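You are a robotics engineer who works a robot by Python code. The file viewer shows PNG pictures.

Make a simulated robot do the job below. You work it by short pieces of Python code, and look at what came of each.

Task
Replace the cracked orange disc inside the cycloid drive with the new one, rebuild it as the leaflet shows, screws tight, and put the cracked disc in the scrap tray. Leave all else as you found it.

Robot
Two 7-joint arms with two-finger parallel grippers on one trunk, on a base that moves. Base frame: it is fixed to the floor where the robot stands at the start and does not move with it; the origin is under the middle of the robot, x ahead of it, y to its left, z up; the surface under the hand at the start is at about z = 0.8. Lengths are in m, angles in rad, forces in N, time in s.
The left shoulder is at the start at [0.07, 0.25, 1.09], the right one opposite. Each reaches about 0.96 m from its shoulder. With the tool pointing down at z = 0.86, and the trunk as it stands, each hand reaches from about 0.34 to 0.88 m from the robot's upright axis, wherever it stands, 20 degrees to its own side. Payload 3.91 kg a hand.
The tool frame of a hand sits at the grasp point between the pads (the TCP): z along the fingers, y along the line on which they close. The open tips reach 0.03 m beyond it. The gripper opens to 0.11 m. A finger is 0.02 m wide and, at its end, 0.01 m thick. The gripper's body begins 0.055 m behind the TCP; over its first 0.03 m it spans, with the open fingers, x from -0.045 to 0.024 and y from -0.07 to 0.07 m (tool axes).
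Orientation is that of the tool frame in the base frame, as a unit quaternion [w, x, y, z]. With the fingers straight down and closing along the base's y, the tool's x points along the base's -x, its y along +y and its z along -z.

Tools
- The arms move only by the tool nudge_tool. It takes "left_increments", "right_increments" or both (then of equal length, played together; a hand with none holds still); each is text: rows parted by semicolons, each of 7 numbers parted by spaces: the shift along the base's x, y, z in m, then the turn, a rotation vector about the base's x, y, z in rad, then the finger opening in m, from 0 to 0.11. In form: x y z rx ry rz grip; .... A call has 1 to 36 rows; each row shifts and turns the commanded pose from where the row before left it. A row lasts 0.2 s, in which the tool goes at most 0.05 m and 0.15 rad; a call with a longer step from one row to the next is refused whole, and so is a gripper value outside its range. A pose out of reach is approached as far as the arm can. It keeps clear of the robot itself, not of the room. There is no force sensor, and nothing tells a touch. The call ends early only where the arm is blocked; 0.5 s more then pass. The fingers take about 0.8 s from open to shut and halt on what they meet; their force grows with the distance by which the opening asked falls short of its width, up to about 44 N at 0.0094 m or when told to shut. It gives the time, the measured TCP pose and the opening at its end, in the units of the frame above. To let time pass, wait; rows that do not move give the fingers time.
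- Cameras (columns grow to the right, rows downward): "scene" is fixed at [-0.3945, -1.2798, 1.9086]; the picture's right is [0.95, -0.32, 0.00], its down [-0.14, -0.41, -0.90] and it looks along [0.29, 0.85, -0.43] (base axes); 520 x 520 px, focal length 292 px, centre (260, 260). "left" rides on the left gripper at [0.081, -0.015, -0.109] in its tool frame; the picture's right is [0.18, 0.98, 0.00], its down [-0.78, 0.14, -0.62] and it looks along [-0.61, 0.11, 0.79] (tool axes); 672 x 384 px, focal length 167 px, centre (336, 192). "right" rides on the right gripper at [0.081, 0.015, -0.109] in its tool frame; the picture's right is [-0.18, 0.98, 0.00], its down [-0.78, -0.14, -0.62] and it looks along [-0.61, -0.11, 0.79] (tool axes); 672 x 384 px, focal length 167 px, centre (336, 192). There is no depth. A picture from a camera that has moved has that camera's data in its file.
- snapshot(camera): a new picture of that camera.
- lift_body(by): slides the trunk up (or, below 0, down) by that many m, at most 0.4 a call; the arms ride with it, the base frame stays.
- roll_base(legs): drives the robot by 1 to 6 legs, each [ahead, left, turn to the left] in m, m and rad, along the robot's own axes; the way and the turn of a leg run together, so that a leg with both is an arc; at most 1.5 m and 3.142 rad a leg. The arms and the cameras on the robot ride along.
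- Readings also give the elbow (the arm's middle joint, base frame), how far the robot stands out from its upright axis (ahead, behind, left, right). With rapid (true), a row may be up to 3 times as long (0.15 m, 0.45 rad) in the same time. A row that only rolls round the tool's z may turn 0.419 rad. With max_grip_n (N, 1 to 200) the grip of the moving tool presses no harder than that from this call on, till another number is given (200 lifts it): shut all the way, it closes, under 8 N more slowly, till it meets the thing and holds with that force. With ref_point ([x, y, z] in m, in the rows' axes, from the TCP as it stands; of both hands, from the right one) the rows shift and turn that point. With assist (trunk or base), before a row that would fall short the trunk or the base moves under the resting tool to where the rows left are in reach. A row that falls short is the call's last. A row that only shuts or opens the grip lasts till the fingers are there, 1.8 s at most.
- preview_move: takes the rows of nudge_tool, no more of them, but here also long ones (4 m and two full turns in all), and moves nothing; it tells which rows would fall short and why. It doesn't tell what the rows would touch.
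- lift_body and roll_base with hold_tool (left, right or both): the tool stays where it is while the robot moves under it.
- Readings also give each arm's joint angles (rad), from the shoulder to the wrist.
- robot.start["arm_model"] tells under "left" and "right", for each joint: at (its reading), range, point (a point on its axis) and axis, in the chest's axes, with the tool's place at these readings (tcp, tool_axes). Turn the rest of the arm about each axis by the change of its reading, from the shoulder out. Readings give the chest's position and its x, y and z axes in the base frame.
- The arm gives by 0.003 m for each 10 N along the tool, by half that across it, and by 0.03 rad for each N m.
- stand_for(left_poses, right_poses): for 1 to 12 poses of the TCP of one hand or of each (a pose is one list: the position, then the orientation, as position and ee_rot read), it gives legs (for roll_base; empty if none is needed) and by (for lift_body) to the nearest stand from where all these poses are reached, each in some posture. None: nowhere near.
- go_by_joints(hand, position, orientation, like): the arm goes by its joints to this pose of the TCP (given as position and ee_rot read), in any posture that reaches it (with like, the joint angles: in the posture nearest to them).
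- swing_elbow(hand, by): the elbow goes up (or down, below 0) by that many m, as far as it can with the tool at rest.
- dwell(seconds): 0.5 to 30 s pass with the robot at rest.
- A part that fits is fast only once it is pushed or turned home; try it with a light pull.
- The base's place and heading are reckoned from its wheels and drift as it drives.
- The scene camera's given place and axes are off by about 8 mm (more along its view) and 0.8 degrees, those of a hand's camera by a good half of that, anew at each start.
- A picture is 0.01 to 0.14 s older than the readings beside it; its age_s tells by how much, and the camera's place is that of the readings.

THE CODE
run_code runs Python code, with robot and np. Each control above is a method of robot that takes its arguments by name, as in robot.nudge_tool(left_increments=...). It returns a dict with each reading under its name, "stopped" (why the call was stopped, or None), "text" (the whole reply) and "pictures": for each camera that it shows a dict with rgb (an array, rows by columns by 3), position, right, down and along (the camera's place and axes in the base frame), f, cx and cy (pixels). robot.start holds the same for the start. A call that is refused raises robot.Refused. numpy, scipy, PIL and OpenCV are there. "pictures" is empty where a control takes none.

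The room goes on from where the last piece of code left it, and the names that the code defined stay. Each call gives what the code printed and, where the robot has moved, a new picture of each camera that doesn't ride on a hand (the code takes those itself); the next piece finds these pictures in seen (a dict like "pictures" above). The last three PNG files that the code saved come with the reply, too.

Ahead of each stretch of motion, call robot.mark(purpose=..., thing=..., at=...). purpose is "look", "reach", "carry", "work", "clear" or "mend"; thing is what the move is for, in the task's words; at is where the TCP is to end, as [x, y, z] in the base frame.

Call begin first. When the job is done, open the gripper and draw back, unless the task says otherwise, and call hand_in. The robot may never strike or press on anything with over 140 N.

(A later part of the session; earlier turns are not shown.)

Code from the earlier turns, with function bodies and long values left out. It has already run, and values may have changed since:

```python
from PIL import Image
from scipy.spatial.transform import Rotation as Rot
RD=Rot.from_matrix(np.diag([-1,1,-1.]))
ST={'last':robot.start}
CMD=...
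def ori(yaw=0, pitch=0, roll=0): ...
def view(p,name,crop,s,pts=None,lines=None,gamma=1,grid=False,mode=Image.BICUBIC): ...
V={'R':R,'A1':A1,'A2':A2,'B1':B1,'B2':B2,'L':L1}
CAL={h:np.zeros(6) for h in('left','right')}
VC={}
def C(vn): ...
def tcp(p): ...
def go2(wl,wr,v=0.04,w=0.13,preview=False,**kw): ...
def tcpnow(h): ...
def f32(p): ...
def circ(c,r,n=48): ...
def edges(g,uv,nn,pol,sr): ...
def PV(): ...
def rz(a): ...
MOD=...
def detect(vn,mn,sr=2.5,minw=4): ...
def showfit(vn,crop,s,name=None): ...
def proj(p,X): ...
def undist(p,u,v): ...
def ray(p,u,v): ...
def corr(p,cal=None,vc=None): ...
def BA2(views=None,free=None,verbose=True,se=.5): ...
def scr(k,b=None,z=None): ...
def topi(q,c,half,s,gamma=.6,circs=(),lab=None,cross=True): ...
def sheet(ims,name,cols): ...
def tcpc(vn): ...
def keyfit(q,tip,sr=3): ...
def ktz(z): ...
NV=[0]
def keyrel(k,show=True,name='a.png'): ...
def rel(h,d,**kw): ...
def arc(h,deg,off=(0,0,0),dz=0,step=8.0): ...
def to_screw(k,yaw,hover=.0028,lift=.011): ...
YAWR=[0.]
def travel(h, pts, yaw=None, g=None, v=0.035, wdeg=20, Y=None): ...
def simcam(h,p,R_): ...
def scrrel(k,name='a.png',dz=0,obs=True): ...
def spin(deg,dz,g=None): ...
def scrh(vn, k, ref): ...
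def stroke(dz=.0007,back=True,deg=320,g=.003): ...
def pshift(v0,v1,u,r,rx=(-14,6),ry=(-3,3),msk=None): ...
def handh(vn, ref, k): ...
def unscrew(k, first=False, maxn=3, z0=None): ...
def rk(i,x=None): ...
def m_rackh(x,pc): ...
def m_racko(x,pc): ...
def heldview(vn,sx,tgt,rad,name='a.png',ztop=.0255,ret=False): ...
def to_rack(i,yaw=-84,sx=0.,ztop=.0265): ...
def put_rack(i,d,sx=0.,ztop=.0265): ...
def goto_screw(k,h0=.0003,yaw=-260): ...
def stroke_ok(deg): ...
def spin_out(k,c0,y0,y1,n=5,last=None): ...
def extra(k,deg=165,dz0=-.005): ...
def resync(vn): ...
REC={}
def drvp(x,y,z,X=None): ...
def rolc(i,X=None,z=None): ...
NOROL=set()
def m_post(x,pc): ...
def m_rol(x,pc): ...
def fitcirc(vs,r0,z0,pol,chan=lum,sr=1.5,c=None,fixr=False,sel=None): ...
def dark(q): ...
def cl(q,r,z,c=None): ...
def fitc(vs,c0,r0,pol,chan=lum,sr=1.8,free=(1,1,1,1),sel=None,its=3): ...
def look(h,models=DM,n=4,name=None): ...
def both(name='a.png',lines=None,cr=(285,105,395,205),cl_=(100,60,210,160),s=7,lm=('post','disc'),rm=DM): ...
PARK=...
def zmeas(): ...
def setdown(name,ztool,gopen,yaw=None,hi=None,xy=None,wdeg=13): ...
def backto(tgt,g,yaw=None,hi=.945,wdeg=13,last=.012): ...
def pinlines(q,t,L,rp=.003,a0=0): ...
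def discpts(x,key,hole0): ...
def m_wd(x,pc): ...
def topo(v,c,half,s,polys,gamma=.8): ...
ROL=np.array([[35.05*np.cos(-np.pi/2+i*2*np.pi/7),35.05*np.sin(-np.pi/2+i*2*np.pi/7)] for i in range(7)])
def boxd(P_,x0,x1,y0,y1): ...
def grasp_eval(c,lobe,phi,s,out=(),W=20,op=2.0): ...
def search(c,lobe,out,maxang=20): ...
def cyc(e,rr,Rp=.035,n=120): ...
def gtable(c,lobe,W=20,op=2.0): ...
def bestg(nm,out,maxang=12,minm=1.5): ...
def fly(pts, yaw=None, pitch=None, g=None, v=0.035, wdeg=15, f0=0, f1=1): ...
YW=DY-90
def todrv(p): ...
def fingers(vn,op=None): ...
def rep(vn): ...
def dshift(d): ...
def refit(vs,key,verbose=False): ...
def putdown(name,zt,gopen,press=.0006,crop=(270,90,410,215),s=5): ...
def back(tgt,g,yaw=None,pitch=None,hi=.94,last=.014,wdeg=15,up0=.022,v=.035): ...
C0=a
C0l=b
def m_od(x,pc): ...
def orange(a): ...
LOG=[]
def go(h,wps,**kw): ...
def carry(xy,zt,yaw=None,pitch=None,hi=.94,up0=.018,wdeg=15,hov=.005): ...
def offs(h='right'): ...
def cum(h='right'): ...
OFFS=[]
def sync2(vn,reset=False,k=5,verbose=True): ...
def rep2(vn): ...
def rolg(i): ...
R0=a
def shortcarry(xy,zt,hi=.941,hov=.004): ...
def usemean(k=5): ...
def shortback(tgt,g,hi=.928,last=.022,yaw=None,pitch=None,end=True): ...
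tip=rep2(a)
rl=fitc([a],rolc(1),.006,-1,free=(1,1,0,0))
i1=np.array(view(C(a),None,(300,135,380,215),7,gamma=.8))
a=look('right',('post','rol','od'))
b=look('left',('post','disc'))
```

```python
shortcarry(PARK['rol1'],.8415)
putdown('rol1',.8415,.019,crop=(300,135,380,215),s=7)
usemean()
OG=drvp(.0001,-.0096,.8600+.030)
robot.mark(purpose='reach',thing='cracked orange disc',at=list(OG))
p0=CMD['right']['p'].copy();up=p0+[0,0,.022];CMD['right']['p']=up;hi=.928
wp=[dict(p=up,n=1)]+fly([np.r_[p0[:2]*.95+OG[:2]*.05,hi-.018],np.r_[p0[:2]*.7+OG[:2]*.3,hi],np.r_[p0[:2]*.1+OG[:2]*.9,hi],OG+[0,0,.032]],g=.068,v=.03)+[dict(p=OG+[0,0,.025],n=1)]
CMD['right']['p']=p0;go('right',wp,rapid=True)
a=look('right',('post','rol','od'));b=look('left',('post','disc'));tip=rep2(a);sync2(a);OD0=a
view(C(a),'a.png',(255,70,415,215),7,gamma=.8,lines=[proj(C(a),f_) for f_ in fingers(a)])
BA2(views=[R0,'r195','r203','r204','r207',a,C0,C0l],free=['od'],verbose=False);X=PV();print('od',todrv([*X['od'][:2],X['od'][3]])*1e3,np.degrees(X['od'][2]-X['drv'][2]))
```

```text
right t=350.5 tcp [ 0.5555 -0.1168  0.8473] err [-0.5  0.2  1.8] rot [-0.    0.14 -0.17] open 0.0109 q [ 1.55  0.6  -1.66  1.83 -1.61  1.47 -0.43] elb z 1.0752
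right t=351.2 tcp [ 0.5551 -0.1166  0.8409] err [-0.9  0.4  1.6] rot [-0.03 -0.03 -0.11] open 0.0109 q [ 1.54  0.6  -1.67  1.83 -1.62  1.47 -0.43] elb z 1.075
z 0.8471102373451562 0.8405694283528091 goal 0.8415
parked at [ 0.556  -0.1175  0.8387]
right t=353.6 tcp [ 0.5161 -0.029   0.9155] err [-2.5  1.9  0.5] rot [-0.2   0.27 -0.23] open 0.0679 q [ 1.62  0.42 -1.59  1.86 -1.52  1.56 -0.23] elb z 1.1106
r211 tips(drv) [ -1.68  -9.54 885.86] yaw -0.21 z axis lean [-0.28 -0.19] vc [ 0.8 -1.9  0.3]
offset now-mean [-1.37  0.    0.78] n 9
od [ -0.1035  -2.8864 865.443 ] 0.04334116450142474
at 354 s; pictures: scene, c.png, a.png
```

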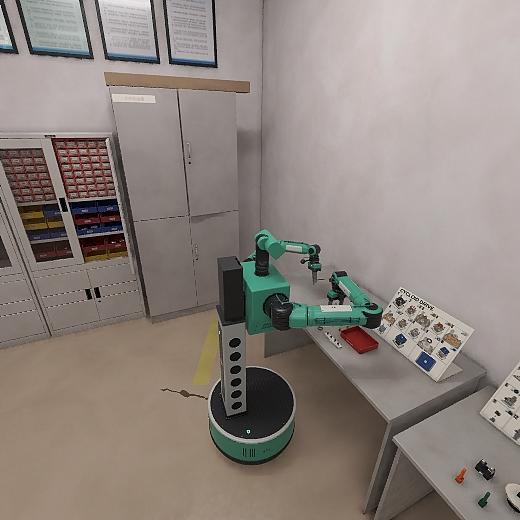

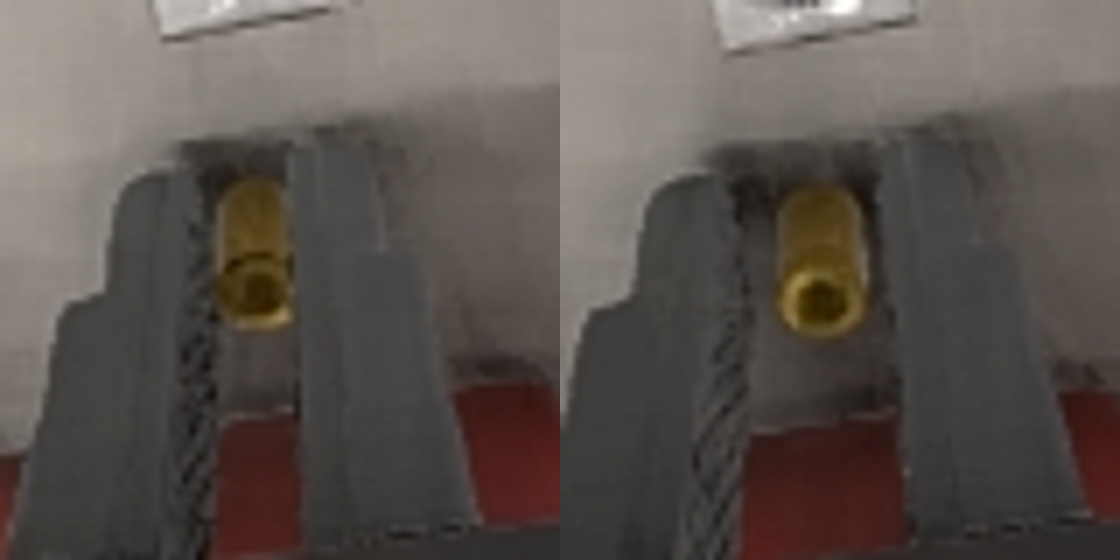

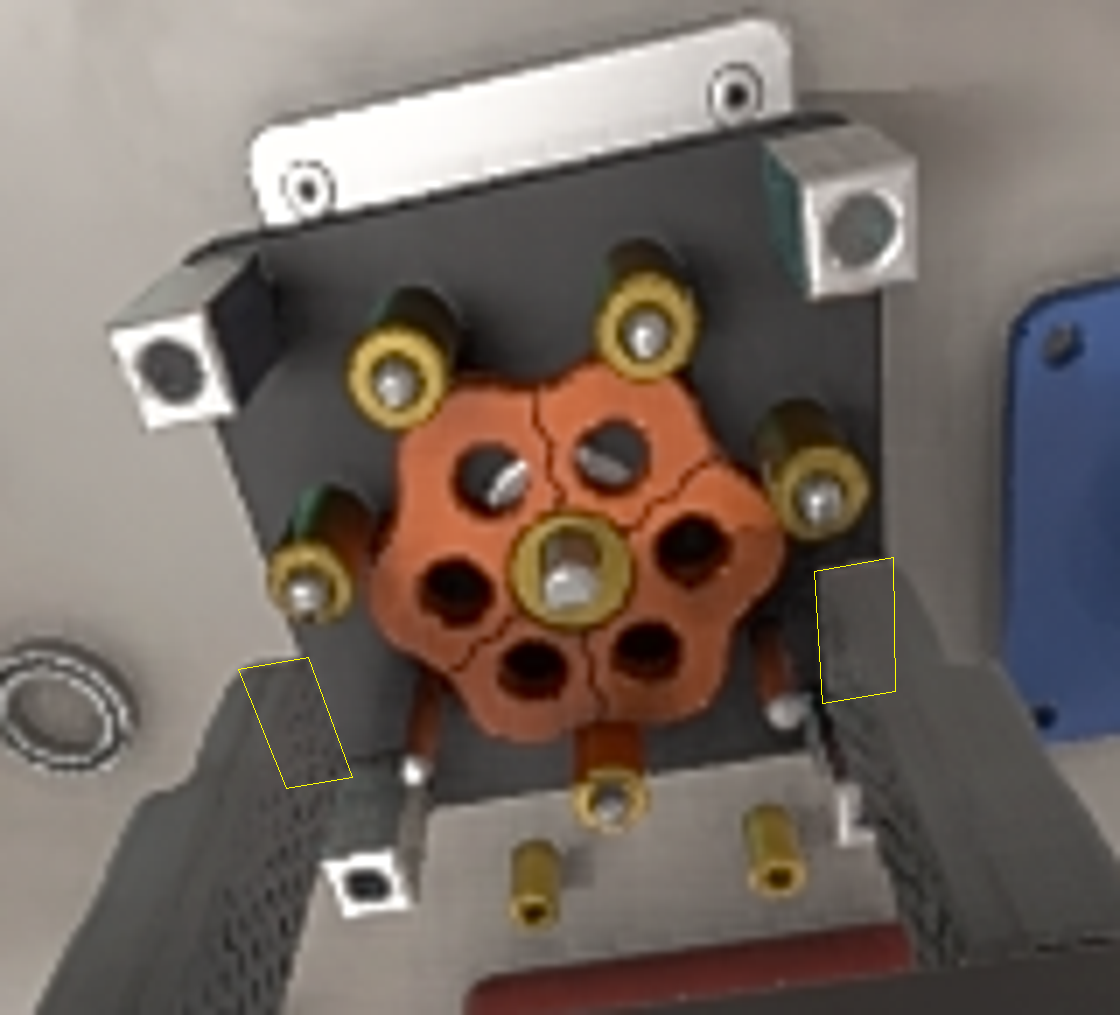

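```python
CMD['right']['p']=cum()+.5*(OFFS[-1]+np.mean(OFFS[-6:-1],0))
OG=drvp(-.0001,-.0097,.8602+.030)
go('right',[dict(p=OG+[0,0,.019],n=1),dict(p=OG,n=3)])
a=look('right',('post','rol','od'));tip=rep2(a);sync2(a)
view(C(a),'a.png',(255,70,415,215),7,gamma=.7,lines=[proj(C(a),f_) for f_ in fingers(a)])
```

```text
right t=354.8 tcp [ 0.5183 -0.0303  0.8909] err [-0.   0.7  0.7] rot [-0.18  0.2  -0.14] open 0.0679 q [ 1.6   0.42 -1.63  1.85 -1.56  1.52 -0.24] elb z 1.0984
r213 tips(drv) [  0.18  -9.23 859.85] yaw -0.15 z axis lean [-0.21 -0.15] vc [ 0.3 -0.2 -1. ]
offset now-mean [-0.11  0.54 -0.07] n 10
at 355 s; pictures: scene, a.png
```

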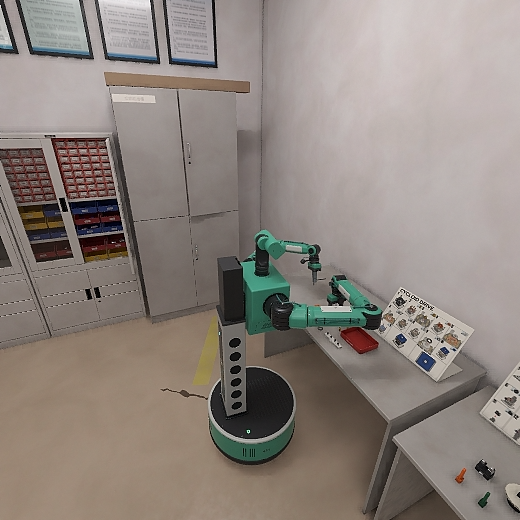

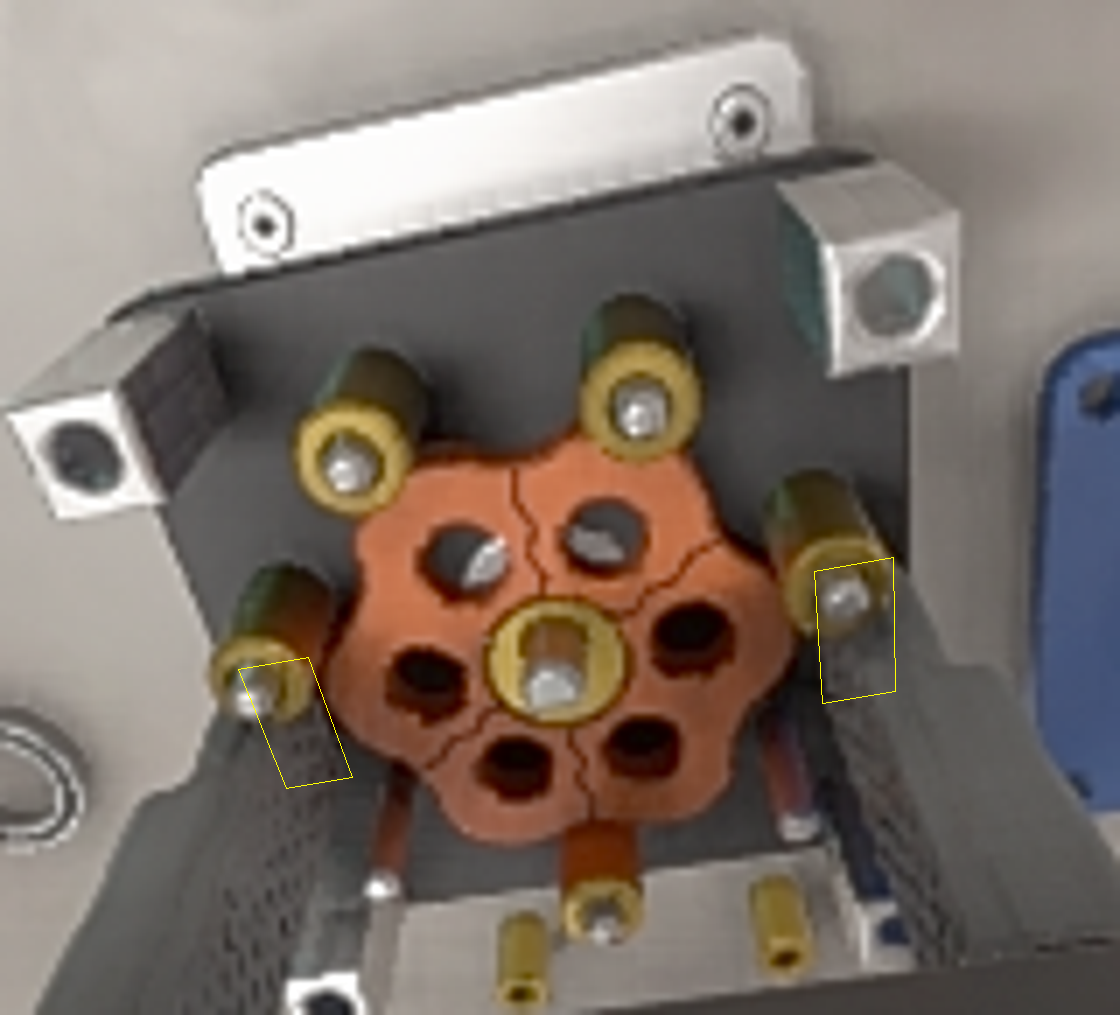

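```python
go('right',[rel('right',dshift([-.15,.2,0]),g=.056,n=1),dict(n=2)])
a=look('right',('post','rol','od'));b=look('left',('post','disc'));tip=rep2(a);sync2(a)
REC['old']=dict(seat=(a,b),cmd=CMD['right']['p'].copy(),yaw=YAWR[0])
r=refit([a],'od');print('od',todrv([*r[:2],r[3]])*1e3,np.degrees(r[2]-X['drv'][2]))
i1=np.array(view(C(a),None,(280,115,395,205),7,gamma=.8))
assert .058<ST['move']['right_opening']<.063
PARK['old']=np.array([.36,.035])
robot.mark(purpose='carry',thing='cracked orange disc',at=[*PARK['old'],.8325])
go('right',[rel('right',[0,0,5],n=2),rel('right',[0,0,15],n=2)])
a=look('right',('post','rol'));b=look('left',('post','disc'));rep2(a);sync2(a)
REC['old']['up']=[(15,a,b)]
sheet([i1,np.array(view(C(a),None,(280,115,395,205),7,gamma=.8))],'a.png',1)
view(C(b),'b.png',(110,55,210,155),10,gamma=.7)
```

```text
right t=355.8 tcp [ 0.5186 -0.0301  0.8912] err [0.  0.7 1.2] rot [-0.23  0.25 -0.14] open 0.0605 q [ 1.6   0.42 -1.63  1.85 -1.56  1.52 -0.24] elb z 1.0984
r214 tips(drv) [  0.18  -9.11 859.88] yaw -0.16 z axis lean [-0.29 -0.2 ] vc [ 0.1 -0.2 -1.3]
offset now-mean [ 0.25  0.37 -0.1 ] n 11
od [  0.2383  -3.4767 864.8687] -0.10860080711051243
right t=357.0 tcp [ 0.5182 -0.0289  0.9044] err [-0.2  1.7 -0.5] rot [-0.14  0.39 -0.11] open 0.0605 q [ 1.62  0.42 -1.61  1.85 -1.53  1.54 -0.24] elb z 1.1071
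r216 tips(drv) [  0.39  -9.61 874.87] yaw -0.12 z axis lean [-0.4  -0.11] vc [ 0.8 -1.9  0.4]
offset now-mean [ 0.64 -0.11 -0.16] n 12
at 357 s; pictures: scene, a.png, b.png
```

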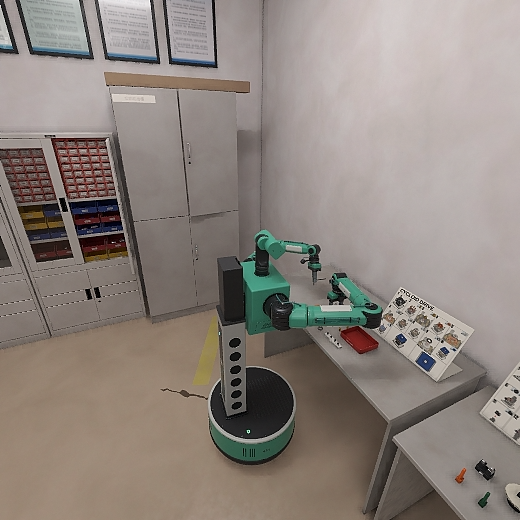

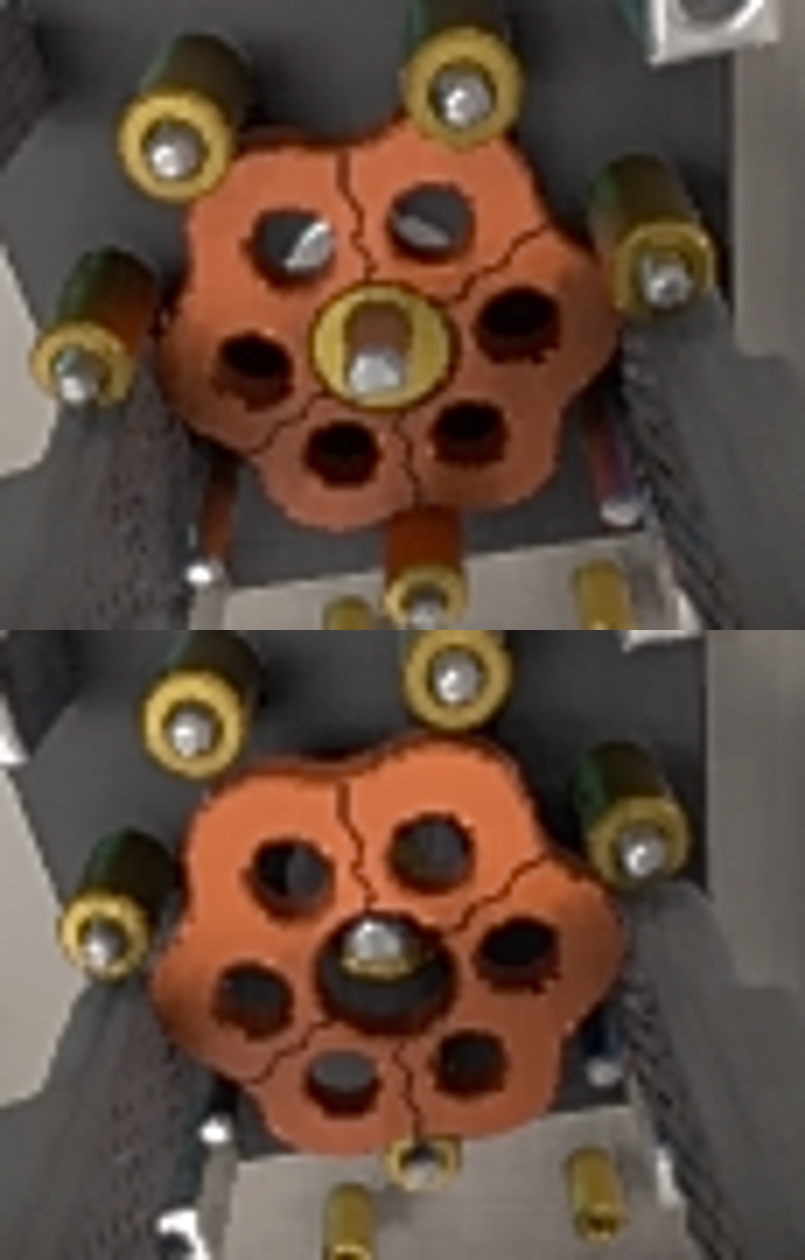

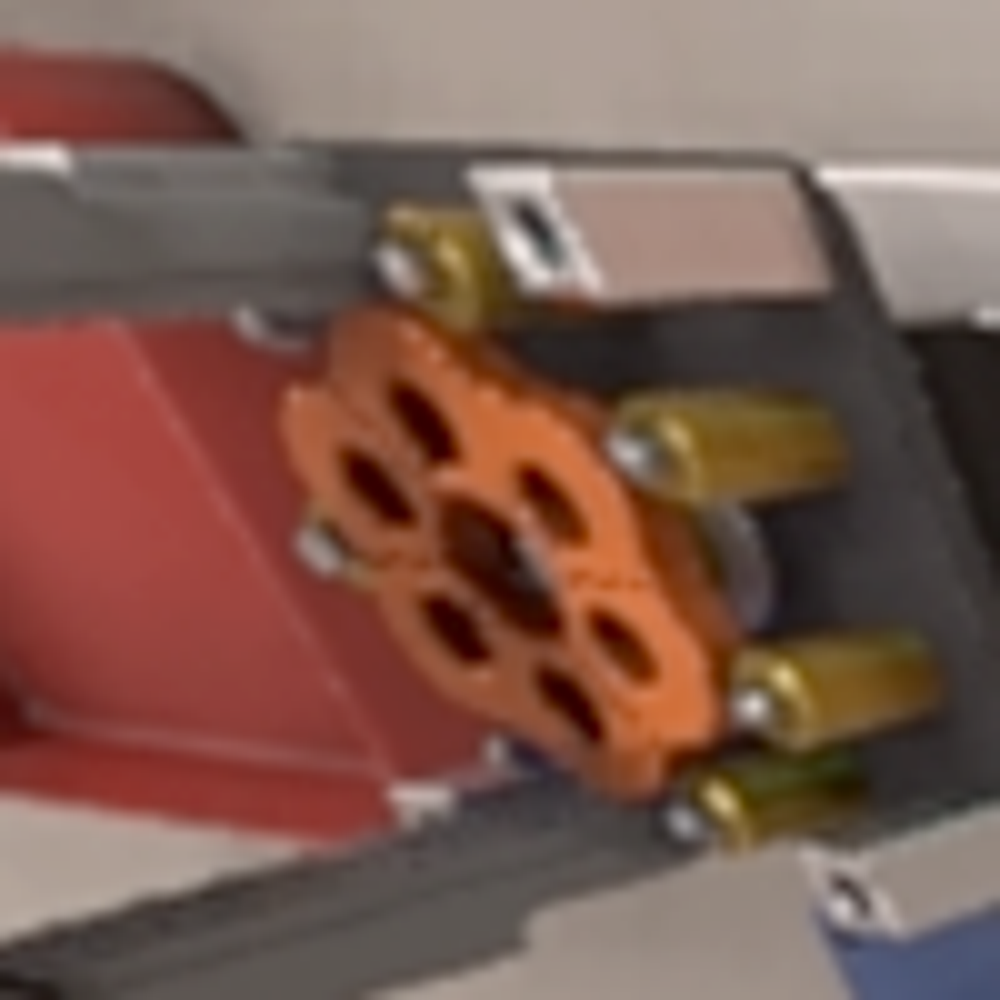

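```python
carry(PARK['old'],.8322,hi=.935,up0=.02)
a=look('right',());REC['old']['held']=a;view(C(a),'a.png',(240,20,480,230),4,gamma=.8)
putdown('old',.8322,.071,crop=(280,115,395,205),s=5)
```

```text
right t=359.4 tcp [0.3597 0.0365 0.8387] err [-0.3  1.5  1.5] rot [-0.24  0.36 -0.17] open 0.0605 q [ 1.53  0.22 -1.72  2.13 -1.69  1.46  0.25] elb z 1.0749
right t=360.2 tcp [0.36   0.0355 0.8323] err [-0.   0.5  2.3] rot [-0.19  0.26 -0.16] open 0.0605 q [ 1.52  0.22 -1.73  2.12 -1.7   1.45  0.25] elb z 1.0699
z 0.8387986524157411 0.8320553951776204 goal 0.8322
parked at [0.3601 0.0358 0.8316]
at 361 s; pictures: scene, a.png, c.png
```

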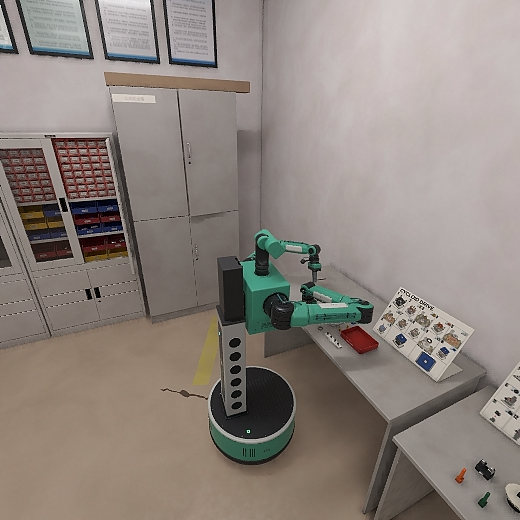

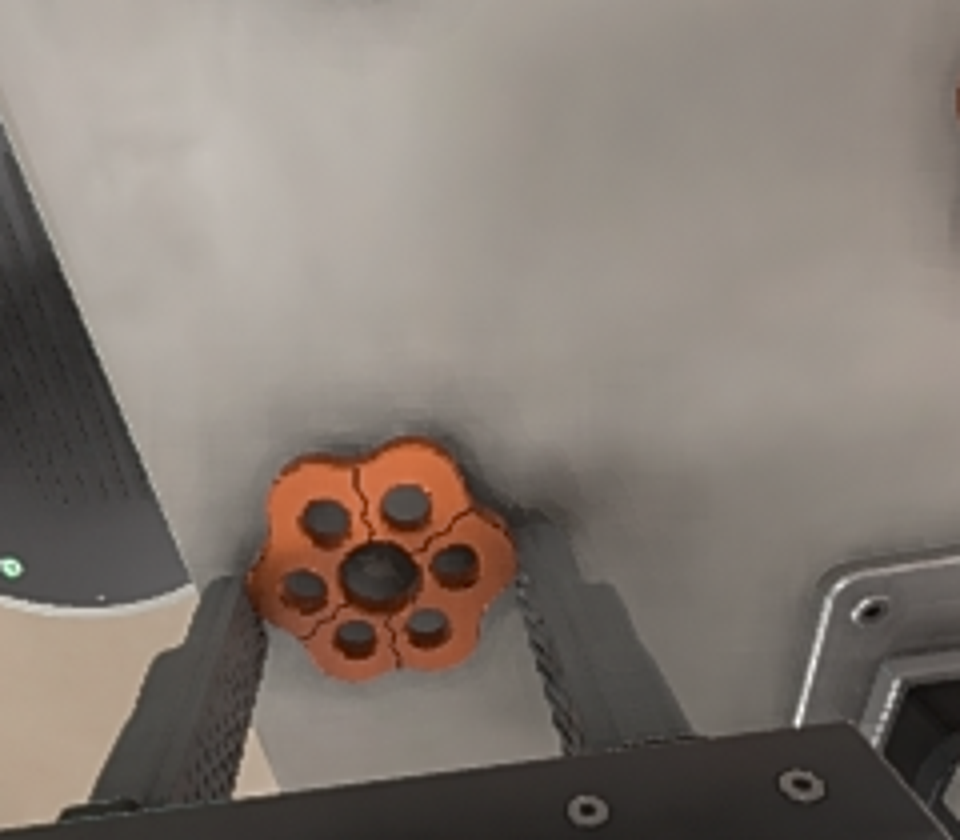

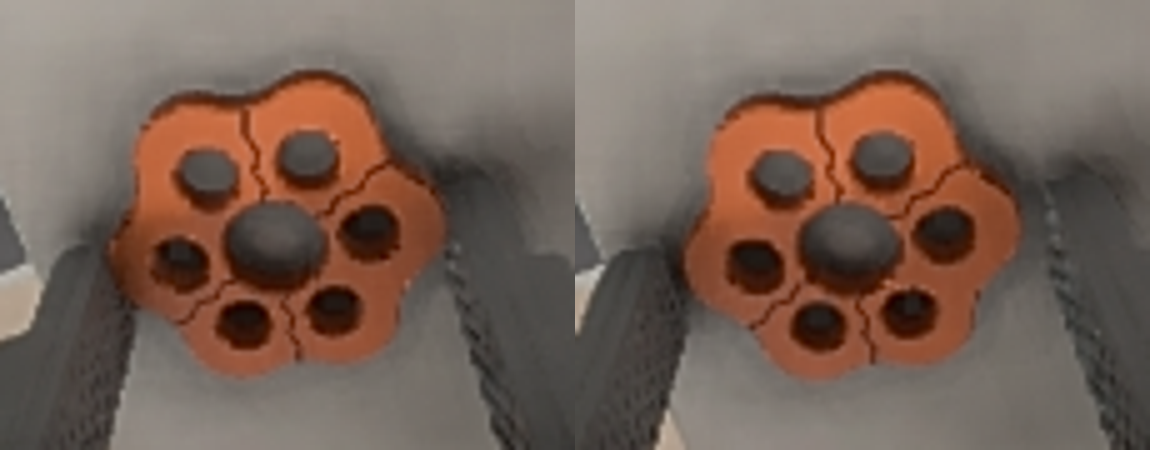

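```python
_go2=go2
def go2(wl,wr,**kw):
    p0={h:CMD[h]['p'].copy() for h in('left','right')};r=_go2(wl,wr,**kw)
    if not kw.get('preview'):
        for h in p0: LOG.append(dict(h=h,d=CMD[h]['p']-p0[h],n=0,t=r['t'],read=np.array(r[h+'_position']),cam=tcpnow(h)[0],nv=NV[0]))
    return r
```

```text
at 361 s; pictures: none, as the robot has not moved
```

```python
usemean(8)
X=PV();ND=X['disc'];NYAW=np.degrees(ND[2])-90
NG=np.r_[ND[:2],0]+rz(ND[2])@[0,-.0069,.8322]
robot.mark(purpose='reach',thing='new orange disc',at=list(NG))
p0=CMD['right']['p'].copy();up=p0+[0,0,.016];CMD['right']['p']=up
wr=[dict(p=up,n=1)]+fly([np.r_[p0[:2]+[.02,.045],.862],np.r_[NG[:2]-[.05,.005],.866],NG+[-.008,0,.03],NG+[0,0,.022]],yaw=NYAW,g=.071,v=.028)+[dict(p=NG+[0,0,.014],n=1)]
CMD['right']['p']=p0
print([np.round(w_['p'],3) for w_ in wr])
LPARK2=np.array([.52,.315,.955])
r=go2([dict(p=LPARK2,n=4)],wr)
a=look('right',('disc',));N0=a;t=tcpc(a)[0];print('tcp-NG',np.round((t-NG)*1e3,2),'vc',np.round(VC[a]*1e3,1),'cmd',np.round((CMD['right']['p']-NG)*1e3,2))
view(C(a),'a.png',(255,70,415,215),7,gamma=.7,lines=[proj(C(a),f_) for f_ in fingers(a)])
```

```text
[array([0.36 , 0.035, 0.846]), array([0.37 , 0.056, 0.853]), array([0.379, 0.078, 0.861]), array([0.401, 0.088, 0.863]), array([0.423, 0.098, 0.865]), array([0.446, 0.106, 0.866]), array([0.471, 0.109, 0.863]), array([0.492, 0.11 , 0.854]), array([0.492, 0.11 , 0.846])]
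left t=363.2 p [0.5175 0.3153 0.9579] err mm [-2.5  0.3  2.9] rot err deg [ 0.17  0.17 -0.03] open 0.0043 q [ 1.525  1.161 -1.374  1.96   1.799 -1.546  0.759]
right t=363.2 p [0.4932 0.1107 0.847 ] err mm [1.6 0.3 0.8] rot err deg [-0.16  0.17  0.03] open 0.0707 q [ 1.532  0.072 -1.667  1.639 -1.614  1.475  0.059]
tcp-NG [ 1.19 -0.63 14.23] vc [-0.3 -0.9 -0.4 -0.1  0.1  0.2] cmd [ 0.  0. 14.]
at 363 s; pictures: scene, a.png
```

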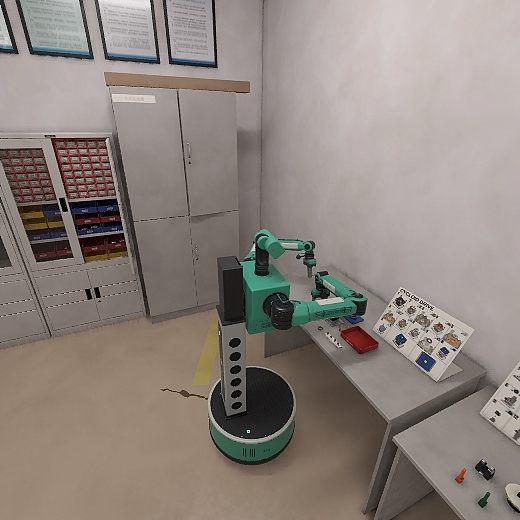

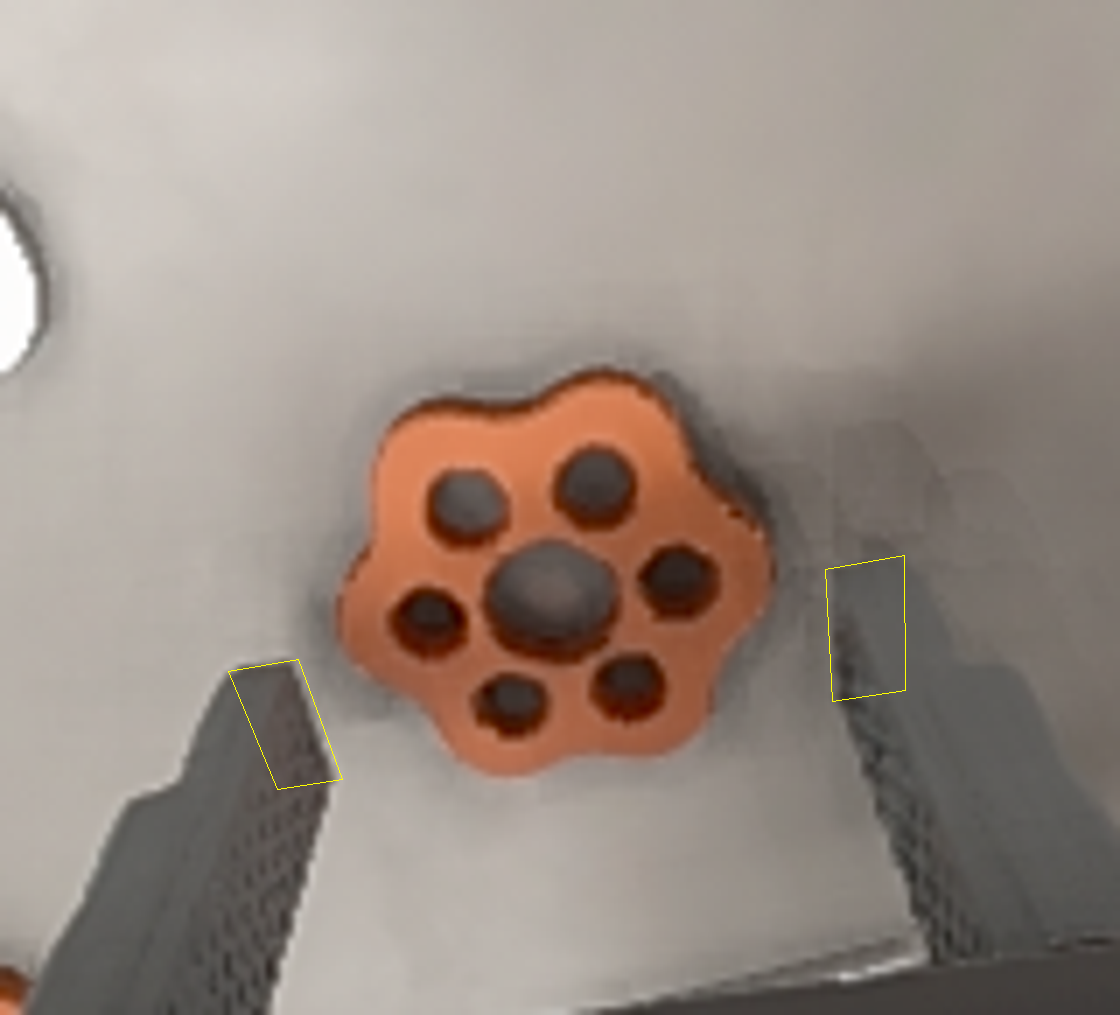

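```python
def inhand(vn,key='od',init=(.0066,0,.0242,0.),hole0=0.,pitch=0,free=(1,1,1,1),chan=None,pol=-1,show=False,mask=None):
    # pose of a disc in the level hand frame: (toward camera side, along closing line, depth under the TCP, turn)
    q=corr(V[vn],CAL['right'],np.zeros(6));t,Rt=tcp(V[vn]);Rl_=Rt*Rot.from_euler('y',pitch,degrees=True)
    X=PV();e,rr,Rh,rh=X['prof'];p,nn=cyc(e,rr,n=120);u=circ([0,0,0],1,20);ub=circ([0,0,0],1,30)
    P0=np.vstack([p]+[rz(hole0+k*np.pi/3)@[Rh,0,0]+u*rh for k in range(6)]+[ub*.0094]);N0_=np.vstack([nn]+[-u]*6+[-ub])
    x=np.r_[init,0.].astype(float);img=(chan or MOD[key][1])(f32(q))
    def pts(x):
        M=rz(x[3]+np.pi/2);return t+Rl_.apply((P0+N0_*x[4])@M.T+x[:3]),Rl_.apply(N0_@M.T)
    for sr in(3,2,1.5,1.5):
        P_,N_=pts(x);uv=proj(q,P_);tg=proj(q,P_+np.cross([0,0,1],N_)*1e-4)-uv;n2=np.c_[tg[:,1],-tg[:,0]];n2/=np.linalg.norm(n2,axis=1)[:,None]
        n2*=np.sign(((proj(q,P_+N_*1e-4)-uv)*n2).sum(1))[:,None]
        d,w=edges(img,uv,n2,pol,sr);w=np.minimum(w,np.percentile(w,70));w=np.maximum(w,0)/w.max()
        if mask is not None: w=w*mask(uv)
        sc=np.array([1e-3,1e-3,1e-3,1e-2,1e-3]);A=np.stack([((proj(q,pts(x+np.eye(5)[i]*sc)[0])-uv)*n2).sum(1) for i in range(5)],1);ww=w
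        for k in range(8):
            dx=np.linalg.solve(A.T@(A*ww[:,None])+np.diag([1e-3 if f_ else 1e8 for f_ in (*free,1)]),A.T@(ww*d));e_=d-A@dx;ww=w/(1+(e_/.3)**2)
        x=x+dx*sc
    if show: return x,np.array(view(q,None,(280,115,395,215),6,gamma=.8,pts=None,lines=[proj(q,pts(x)[0][:120])]))
    return x
fmt=lambda x:(np.round(x[:3]*1e3,2),round(float(np.degrees(x[3])),2),round(x[4]*1e3,2))
for nm,vn in(('seat',REC['old']['seat'][0]),('up',REC['old']['up'][0][1]),('held',REC['old']['held']),('down',REC['old']['park']['v']),('open',REC['old']['park']['open'])):
    print(nm,fmt(inhand(vn)))
x=inhand(N0,init=(.0075,-.001,.0386,0));print('new hover',fmt(x))
```

```text
seat (array([ 6.19, -0.06, 24.16]), -0.0, np.float64(0.25))
up (array([ 6.09, -0.13, 24.44]), -0.05, np.float64(0.24))
held (array([ 6.08, -0.12, 24.73]), 0.04, np.float64(0.24))
down (array([ 6.14, -0.12, 24.49]), 0.12, np.float64(0.15))
open (array([ 6.19, -0.18, 23.7 ]), 0.17, np.float64(0.16))
new hover (array([ 7.1 , -1.12, 40.29]), 0.45, np.float64(0.16))
at 363 s; pictures: none, as the robot has not moved
```

```python
def tshift(d): return Rot.from_euler('z',YAWR[0],degrees=True).apply(RD.apply(np.array(d,float)))   # level hand frame -> base
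YAWR[0]-=.4
go('right',[rel('right',tshift([.4,-.7,8]),R=ori(YAWR[0]),n=1),rel('right',tshift([.4,-.7,15]),n=2)])
a=look('right',());x,im=inhand(a,show=True);print(fmt(x),zmeas());Image.fromarray(im).save('a.png')
```

```text
right t=364.2 tcp [0.4916 0.1113 0.831 ] err [ 0.6  0.4 -0.2] rot [-0.23  0.28 -0.02] open 0.0707 q [ 1.51  0.07 -1.69  1.64 -1.64  1.46  0.07] elb z 1.0663
(array([ 7.28, -0.32, 24.04]), -0.05, np.float64(0.16)) 0.8309603943324795
at 364 s; pictures: scene, a.png
```

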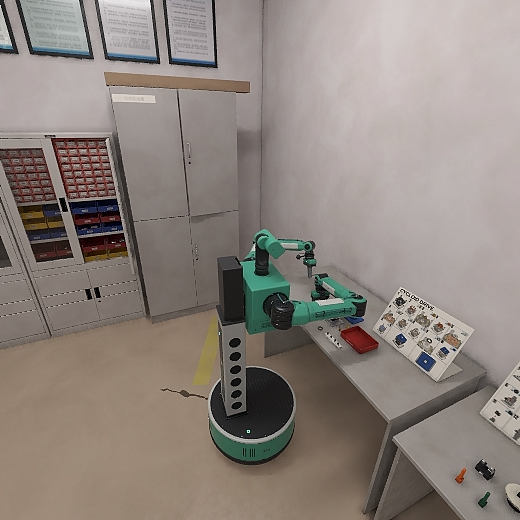

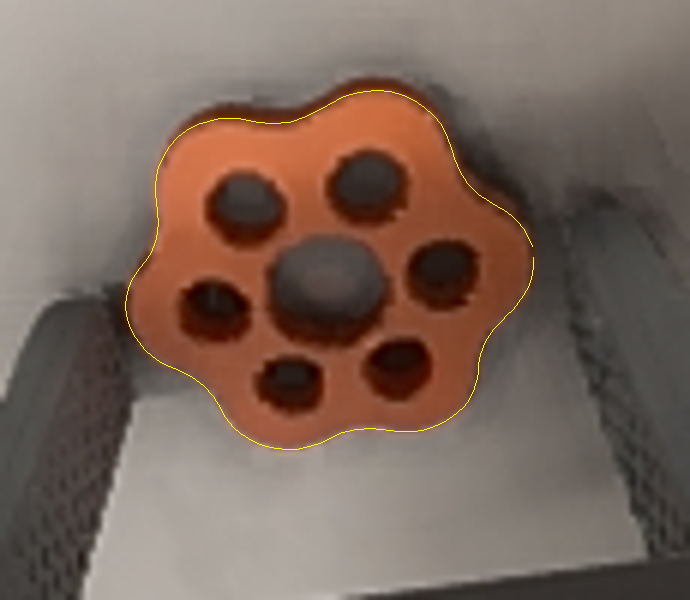

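```python
go('right',[rel('right',tshift([.6,-.2,-.3]),g=.056,n=1),dict(n=3)])
a=look('right',());x=inhand(a);print('gripped',fmt(x),zmeas());REC['new']=dict(pick=a)
assert .058<ST['move']['right_opening']<.063 and 5.8<x[0]*1e3<7.7
usemean(8)
NT=drvp(0,-.0028-x[0],.8902)
robot.mark(purpose='carry',thing='new orange disc',at=list(NT))
p0=CMD['right']['p'].copy();up=p0+[0,0,.02];CMD['right']['p']=up
wp=[dict(p=up,n=1)]+fly([p0+[0,-.005,.065],np.r_[p0[:2]+[.004,-.03],.927],np.r_[p0[:2]*.5+NT[:2]*.5,.934],np.r_[NT[:2]+[0,.012],.933],np.r_[NT[:2],.926]],yaw=YW+.15,v=.028)+[dict(p=np.r_[NT[:2],.9185],n=2)]
CMD['right']['p']=p0;go('right',wp,rapid=True)
a=look('right',('post','rol'));b=look('left',('post',));tip=rep2(a);sync2(a);N1=a
x,im=inhand(a,show=True);print(fmt(x))
view(C(a),'a.png',(255,70,415,215),7,gamma=.7)
view(C(b),'b.png',(80,55,180,155),10,gamma=.7)
```

```text
right t=365.3 tcp [0.4912 0.1125 0.8317] err [0.3 1.  0.2] rot [-0.1   0.06 -0.03] open 0.0604 q [ 1.51  0.07 -1.69  1.64 -1.64  1.46  0.08] elb z 1.0663
gripped (array([ 6.93, -0.1 , 24.05]), -0.21, np.float64(0.16)) 0.8315316888189166
right t=368.0 tcp [ 0.5172 -0.0316  0.9181] err [-1.2 -0.5 -0.4] rot [-0.25  0.03 -0.02] open 0.0604 q [ 1.64  0.42 -1.59  1.85 -1.51  1.56 -0.24] elb z 1.1126
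r224 tips(drv) [ -0.66 -10.64 887.61] yaw 0.14 z axis lean [-0.05 -0.24] vc [ 0.6 -0.3 -0.4]
offset now-mean [-0.17 -0.79 -0.87] n 13
(array([ 6.95, -0.03, 23.92]), -0.16, np.float64(0.18))
at 368 s; pictures: scene, a.png, b.png
```

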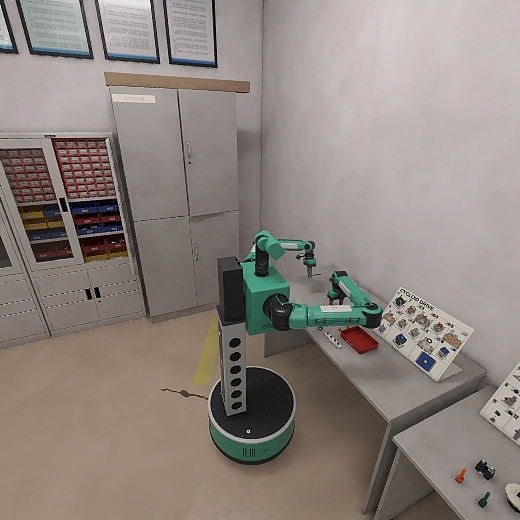

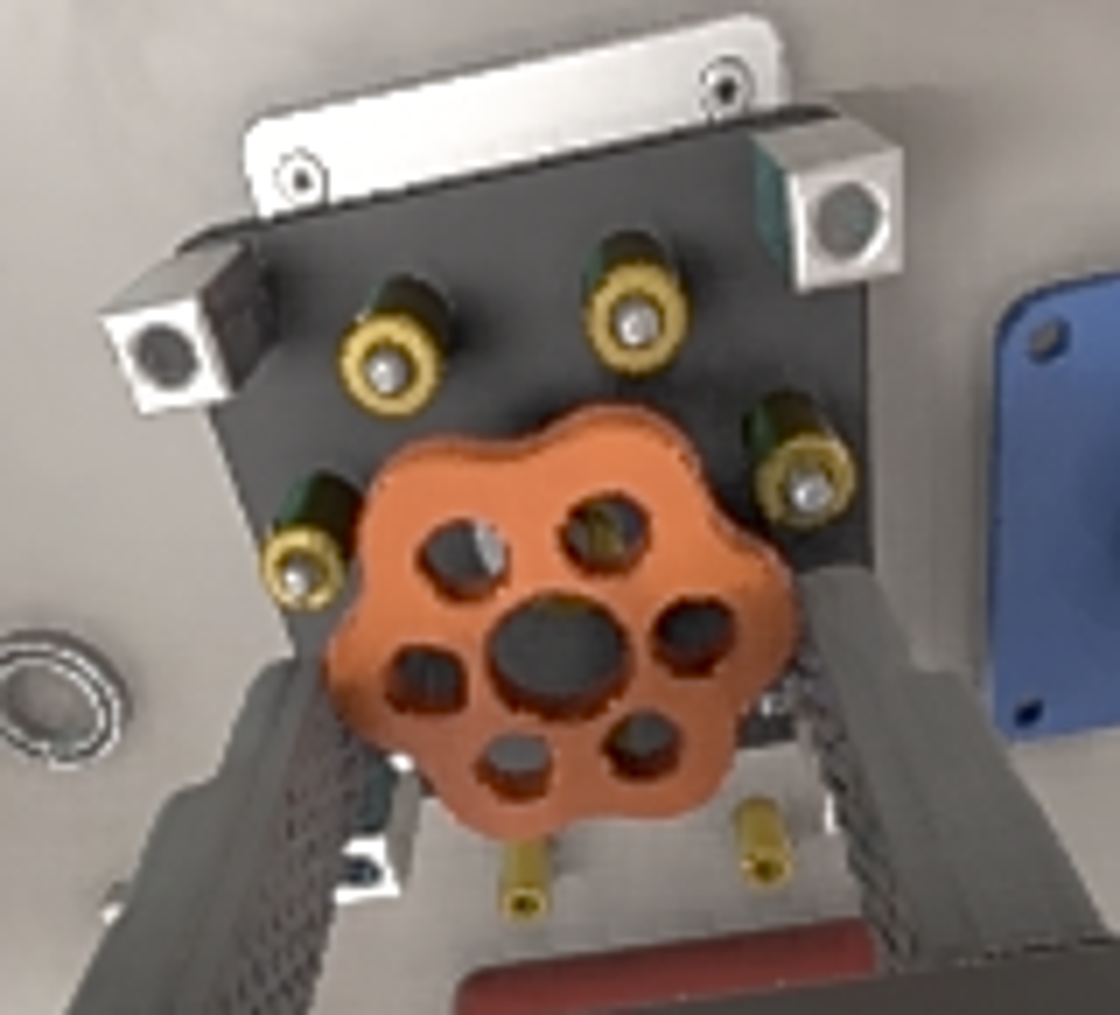

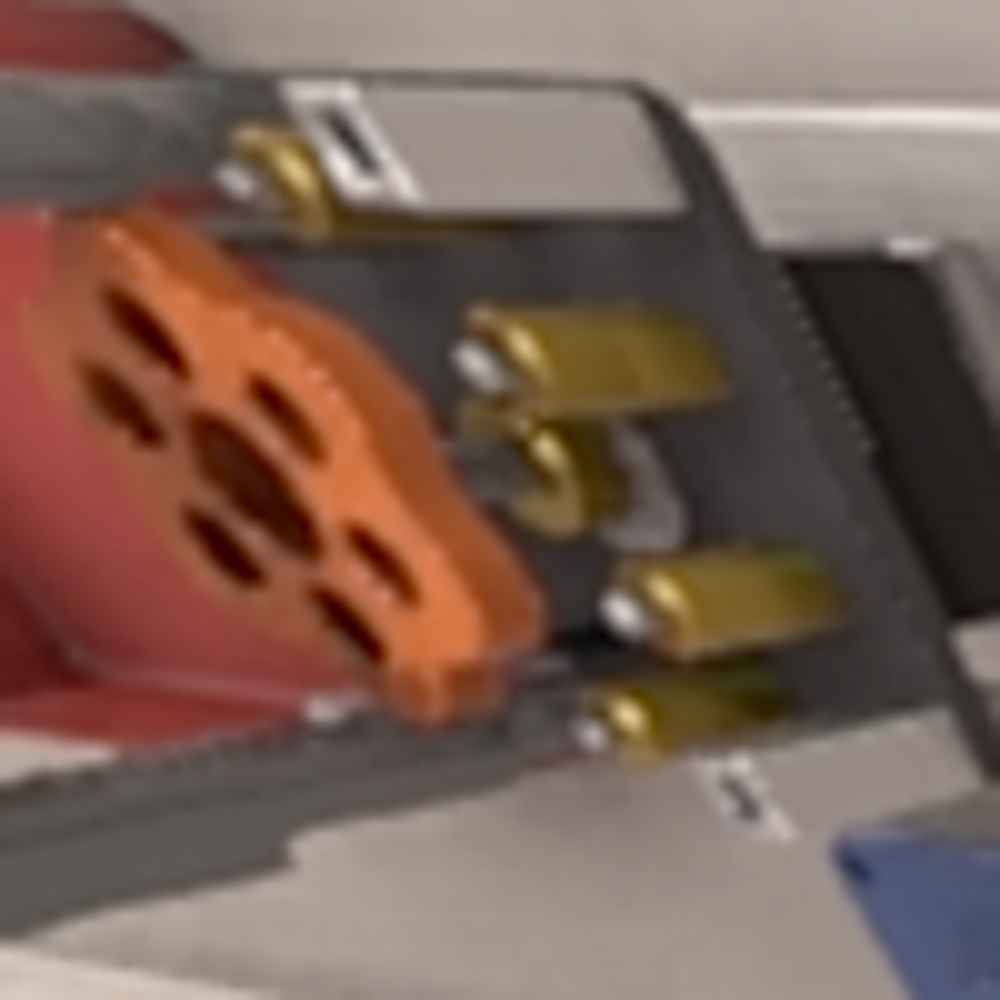

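```python
yel=lambda q:f32(q)[...,1]
for v in(OD0,'r213','r214','r203','r204','r207',R0,'r195','r198'):
    c_=fitc([v],drvp(0,-.0027,.8660),.0085,-1,chan=yel,free=(1,1,0,1),sr=1.5)
    hb=fitc([v],drvp(0,-.0027,.8660),.0097,1,chan=lambda q:f32(q)[...,0],free=(1,1,0,1),sr=1.2)
    print(v,'cam',np.round(todrv(c_[:3])[:2]*1e3,2),round(c_[3]*1e3,2),'bore',np.round(todrv(hb[:3])[:2]*1e3,2),round(hb[3]*1e3,2))
def discpose(vn,x,pitch=0):
    t,Rt=tcpc(vn);Rl_=Rt*Rot.from_euler('y',pitch,degrees=True);M=rz(-PV()['drv'][2]);c=todrv(t+Rl_.apply(x[:3]));d=M@Rl_.apply(rz(x[3]+np.pi/2)@[1,0,0])
    return np.r_[c*1e3,np.degrees(np.arctan2(d[1],d[0]))]
print('old seat',discpose('r214',inhand('r214')).round(2),'old up',discpose('r216',inhand('r216')).round(2),'new',discpose(N1,x).round(2))
# clearance of the disc to the five rollers as a function of its place
p,nn=cyc(2.45,6.5,35,720)
for dy in(-2.0,-2.5,-3.,-3.5):
    for rot in(0,.5):
        P_=p[:,:2]@rz(np.radians(rot))[:2,:2].T+[0,dy];print(dy,rot,[round(np.linalg.norm(P_-ROL[i],axis=1).min()-6,2) for i in range(7)])
```

```text
r211 cam [-0.11 -2.9 ] 8.52 bore [-0.22 -3.12] 10.1
r213 cam [-0.16 -3.03] 8.65 bore [-0.15 -3.15] 10.15
r214 cam [-0.1  -3.08] 8.68 bore [ 0.06 -3.31] 10.22
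r203 cam [-0.2  -2.79] 8.52 bore [-0.28 -2.94] 10.14
r204 cam [-0.13 -2.89] 8.6 bore [-0.21 -2.99] 10.11
r207 cam [-0.19 -2.75] 8.51 bore [-0.28 -2.9 ] 10.04
r193 cam [-0.14 -2.87] 8.48 bore [-0.29 -2.95] 9.86
r195 cam [ 0.05 -2.95] 8.7 bore [-0.12 -3.05] 10.1
r198 cam [ 0.02 -2.92] 8.49 bore [-0.04 -2.94] 10.04
old seat [  0.35  -2.98 865.78  -0.14] old up [  0.31  -3.51 880.42  -0.06] new [ -0.7   -3.66 893.67   0.3 ]
-2.0 0 [np.float64(1.0), np.float64(0.62), np.float64(0.29), np.float64(0.12), np.float64(0.12), np.float64(0.29), np.float64(0.62)]
-2.0 0.5 [np.float64(0.99), np.float64(0.49), np.float64(0.19), np.float64(0.09), np.float64(0.16), np.float64(0.39), np.float64(0.75)]
-2.5 0 [np.float64(0.5), np.float64(0.54), np.float64(0.58), np.float64(0.6), np.float64(0.6), np.float64(0.58), np.float64(0.54)]
-2.5 0.5 [np.float64(0.49), np.float64(0.41), np.float64(0.47), np.float64(0.56), np.float64(0.64), np.float64(0.68), np.float64(0.66)]
-3.0 0 [np.float64(0.0), np.float64(0.45), np.float64(0.88), np.float64(1.08), np.float64(1.08), np.float64(0.88), np.float64(0.45)]
-3.0 0.5 [np.float64(-0.01), np.float64(0.33), np.float64(0.77), np.float64(1.04), np.float64(1.12), np.float64(0.98), np.float64(0.57)]
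-3.5 0 [np.float64(-0.5), np.float64(0.37), np.float64(1.18), np.float64(1.55), np.float64(1.55), np.float64(1.18), np.float64(0.37)]
-3.5 0.5 [np.float64(-0.51), np.float64(0.25), np.float64(1.08), np.float64(1.52), np.float64(1.6), np.float64(1.3), np.float64(0.48)]
at 368 s; pictures: none, as the robot has not moved
```

```python
XN=x.copy()
def aim(vn,xin,tgt,pitch=0,w=1.,dz=None):
    # base-frame shift and turn that bring the held part to tgt (drive mm: x,y,z,turn), allowing for this call's own landing error
    d=discpose(vn,xin,pitch);own=(tcpc(vn)[0]-CMD['right']['p'])*1e3
    s=dshift(np.array(tgt[:3])-d[:3])+own*(1-w);return s,tgt[3]-d[3]
s,r_=aim(N1,XN,[-.1,-2.75,889.0,0],w=.5);print(s,r_)
YAWR[0]+=r_
go('right',[rel('right',[s[0],s[1],s[2]*.3],R=ori(YAWR[0]),n=1),rel('right',s,n=1)])
a=look('right',('post','rol'));tip=rep2(a);sync2(a);print(discpose(a,XN).round(2))
```

```text
[ 0.4202  0.5686 -5.1011] -0.2977736051179502
right t=368.7 tcp [ 0.5195 -0.0301  0.9128] err [ 1.   0.4 -0.6] rot [-0.19  0.12 -0.14] open 0.0604 q [ 1.63  0.42 -1.59  1.85 -1.52  1.56 -0.24] elb z 1.1091
r226 tips(drv) [  0.23  -9.03 882.88] yaw -0.29 z axis lean [-0.14 -0.18] vc [-0.8 -0.1  0.1]
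offset now-mean [-0.06  0.22 -0.25] n 14
[  0.25  -2.05 888.94  -0.13]
at 369 s; pictures: scene
```

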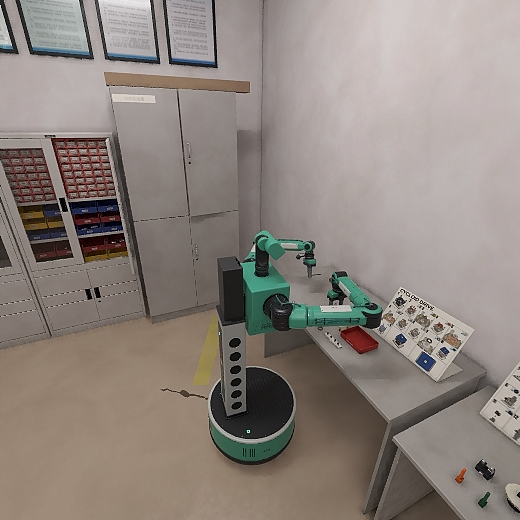

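```python
s,r_=aim(a,XN,[-.1,-2.75,884.8,0],w=.5);print(s,r_)
go('right',[rel('right',[s[0],s[1],-.3],n=1),rel('right',s,n=2)])
a=look('right',('post','rol'));tip=rep2(a);sync2(a);x=inhand(a);print(fmt(x),discpose(a,XN).round(2))
view(C(a),'a.png',(255,70,415,215),7,gamma=.7)
```

```text
[-0.3041 -0.6144 -4.2596] 0.12771174189618806
right t=369.6 tcp [ 0.5178 -0.0298  0.908 ] err [-0.7  1.3 -0.9] rot [-0.16  0.18 -0.22] open 0.0604 q [ 1.63  0.42 -1.6   1.85 -1.52  1.56 -0.24] elb z 1.1066
r227 tips(drv) [ -0.21  -9.79 878.61] yaw -0.36 z axis lean [-0.19 -0.15] vc [ 0.6 -1.3  0.6]
offset now-mean [-0.08  0.1  -0.15] n 15
(array([ 7.03, -0.02, 23.69]), -0.27, np.float64(0.19)) [ -0.18  -2.82 884.67  -0.2 ]
at 370 s; pictures: scene, a.png
```

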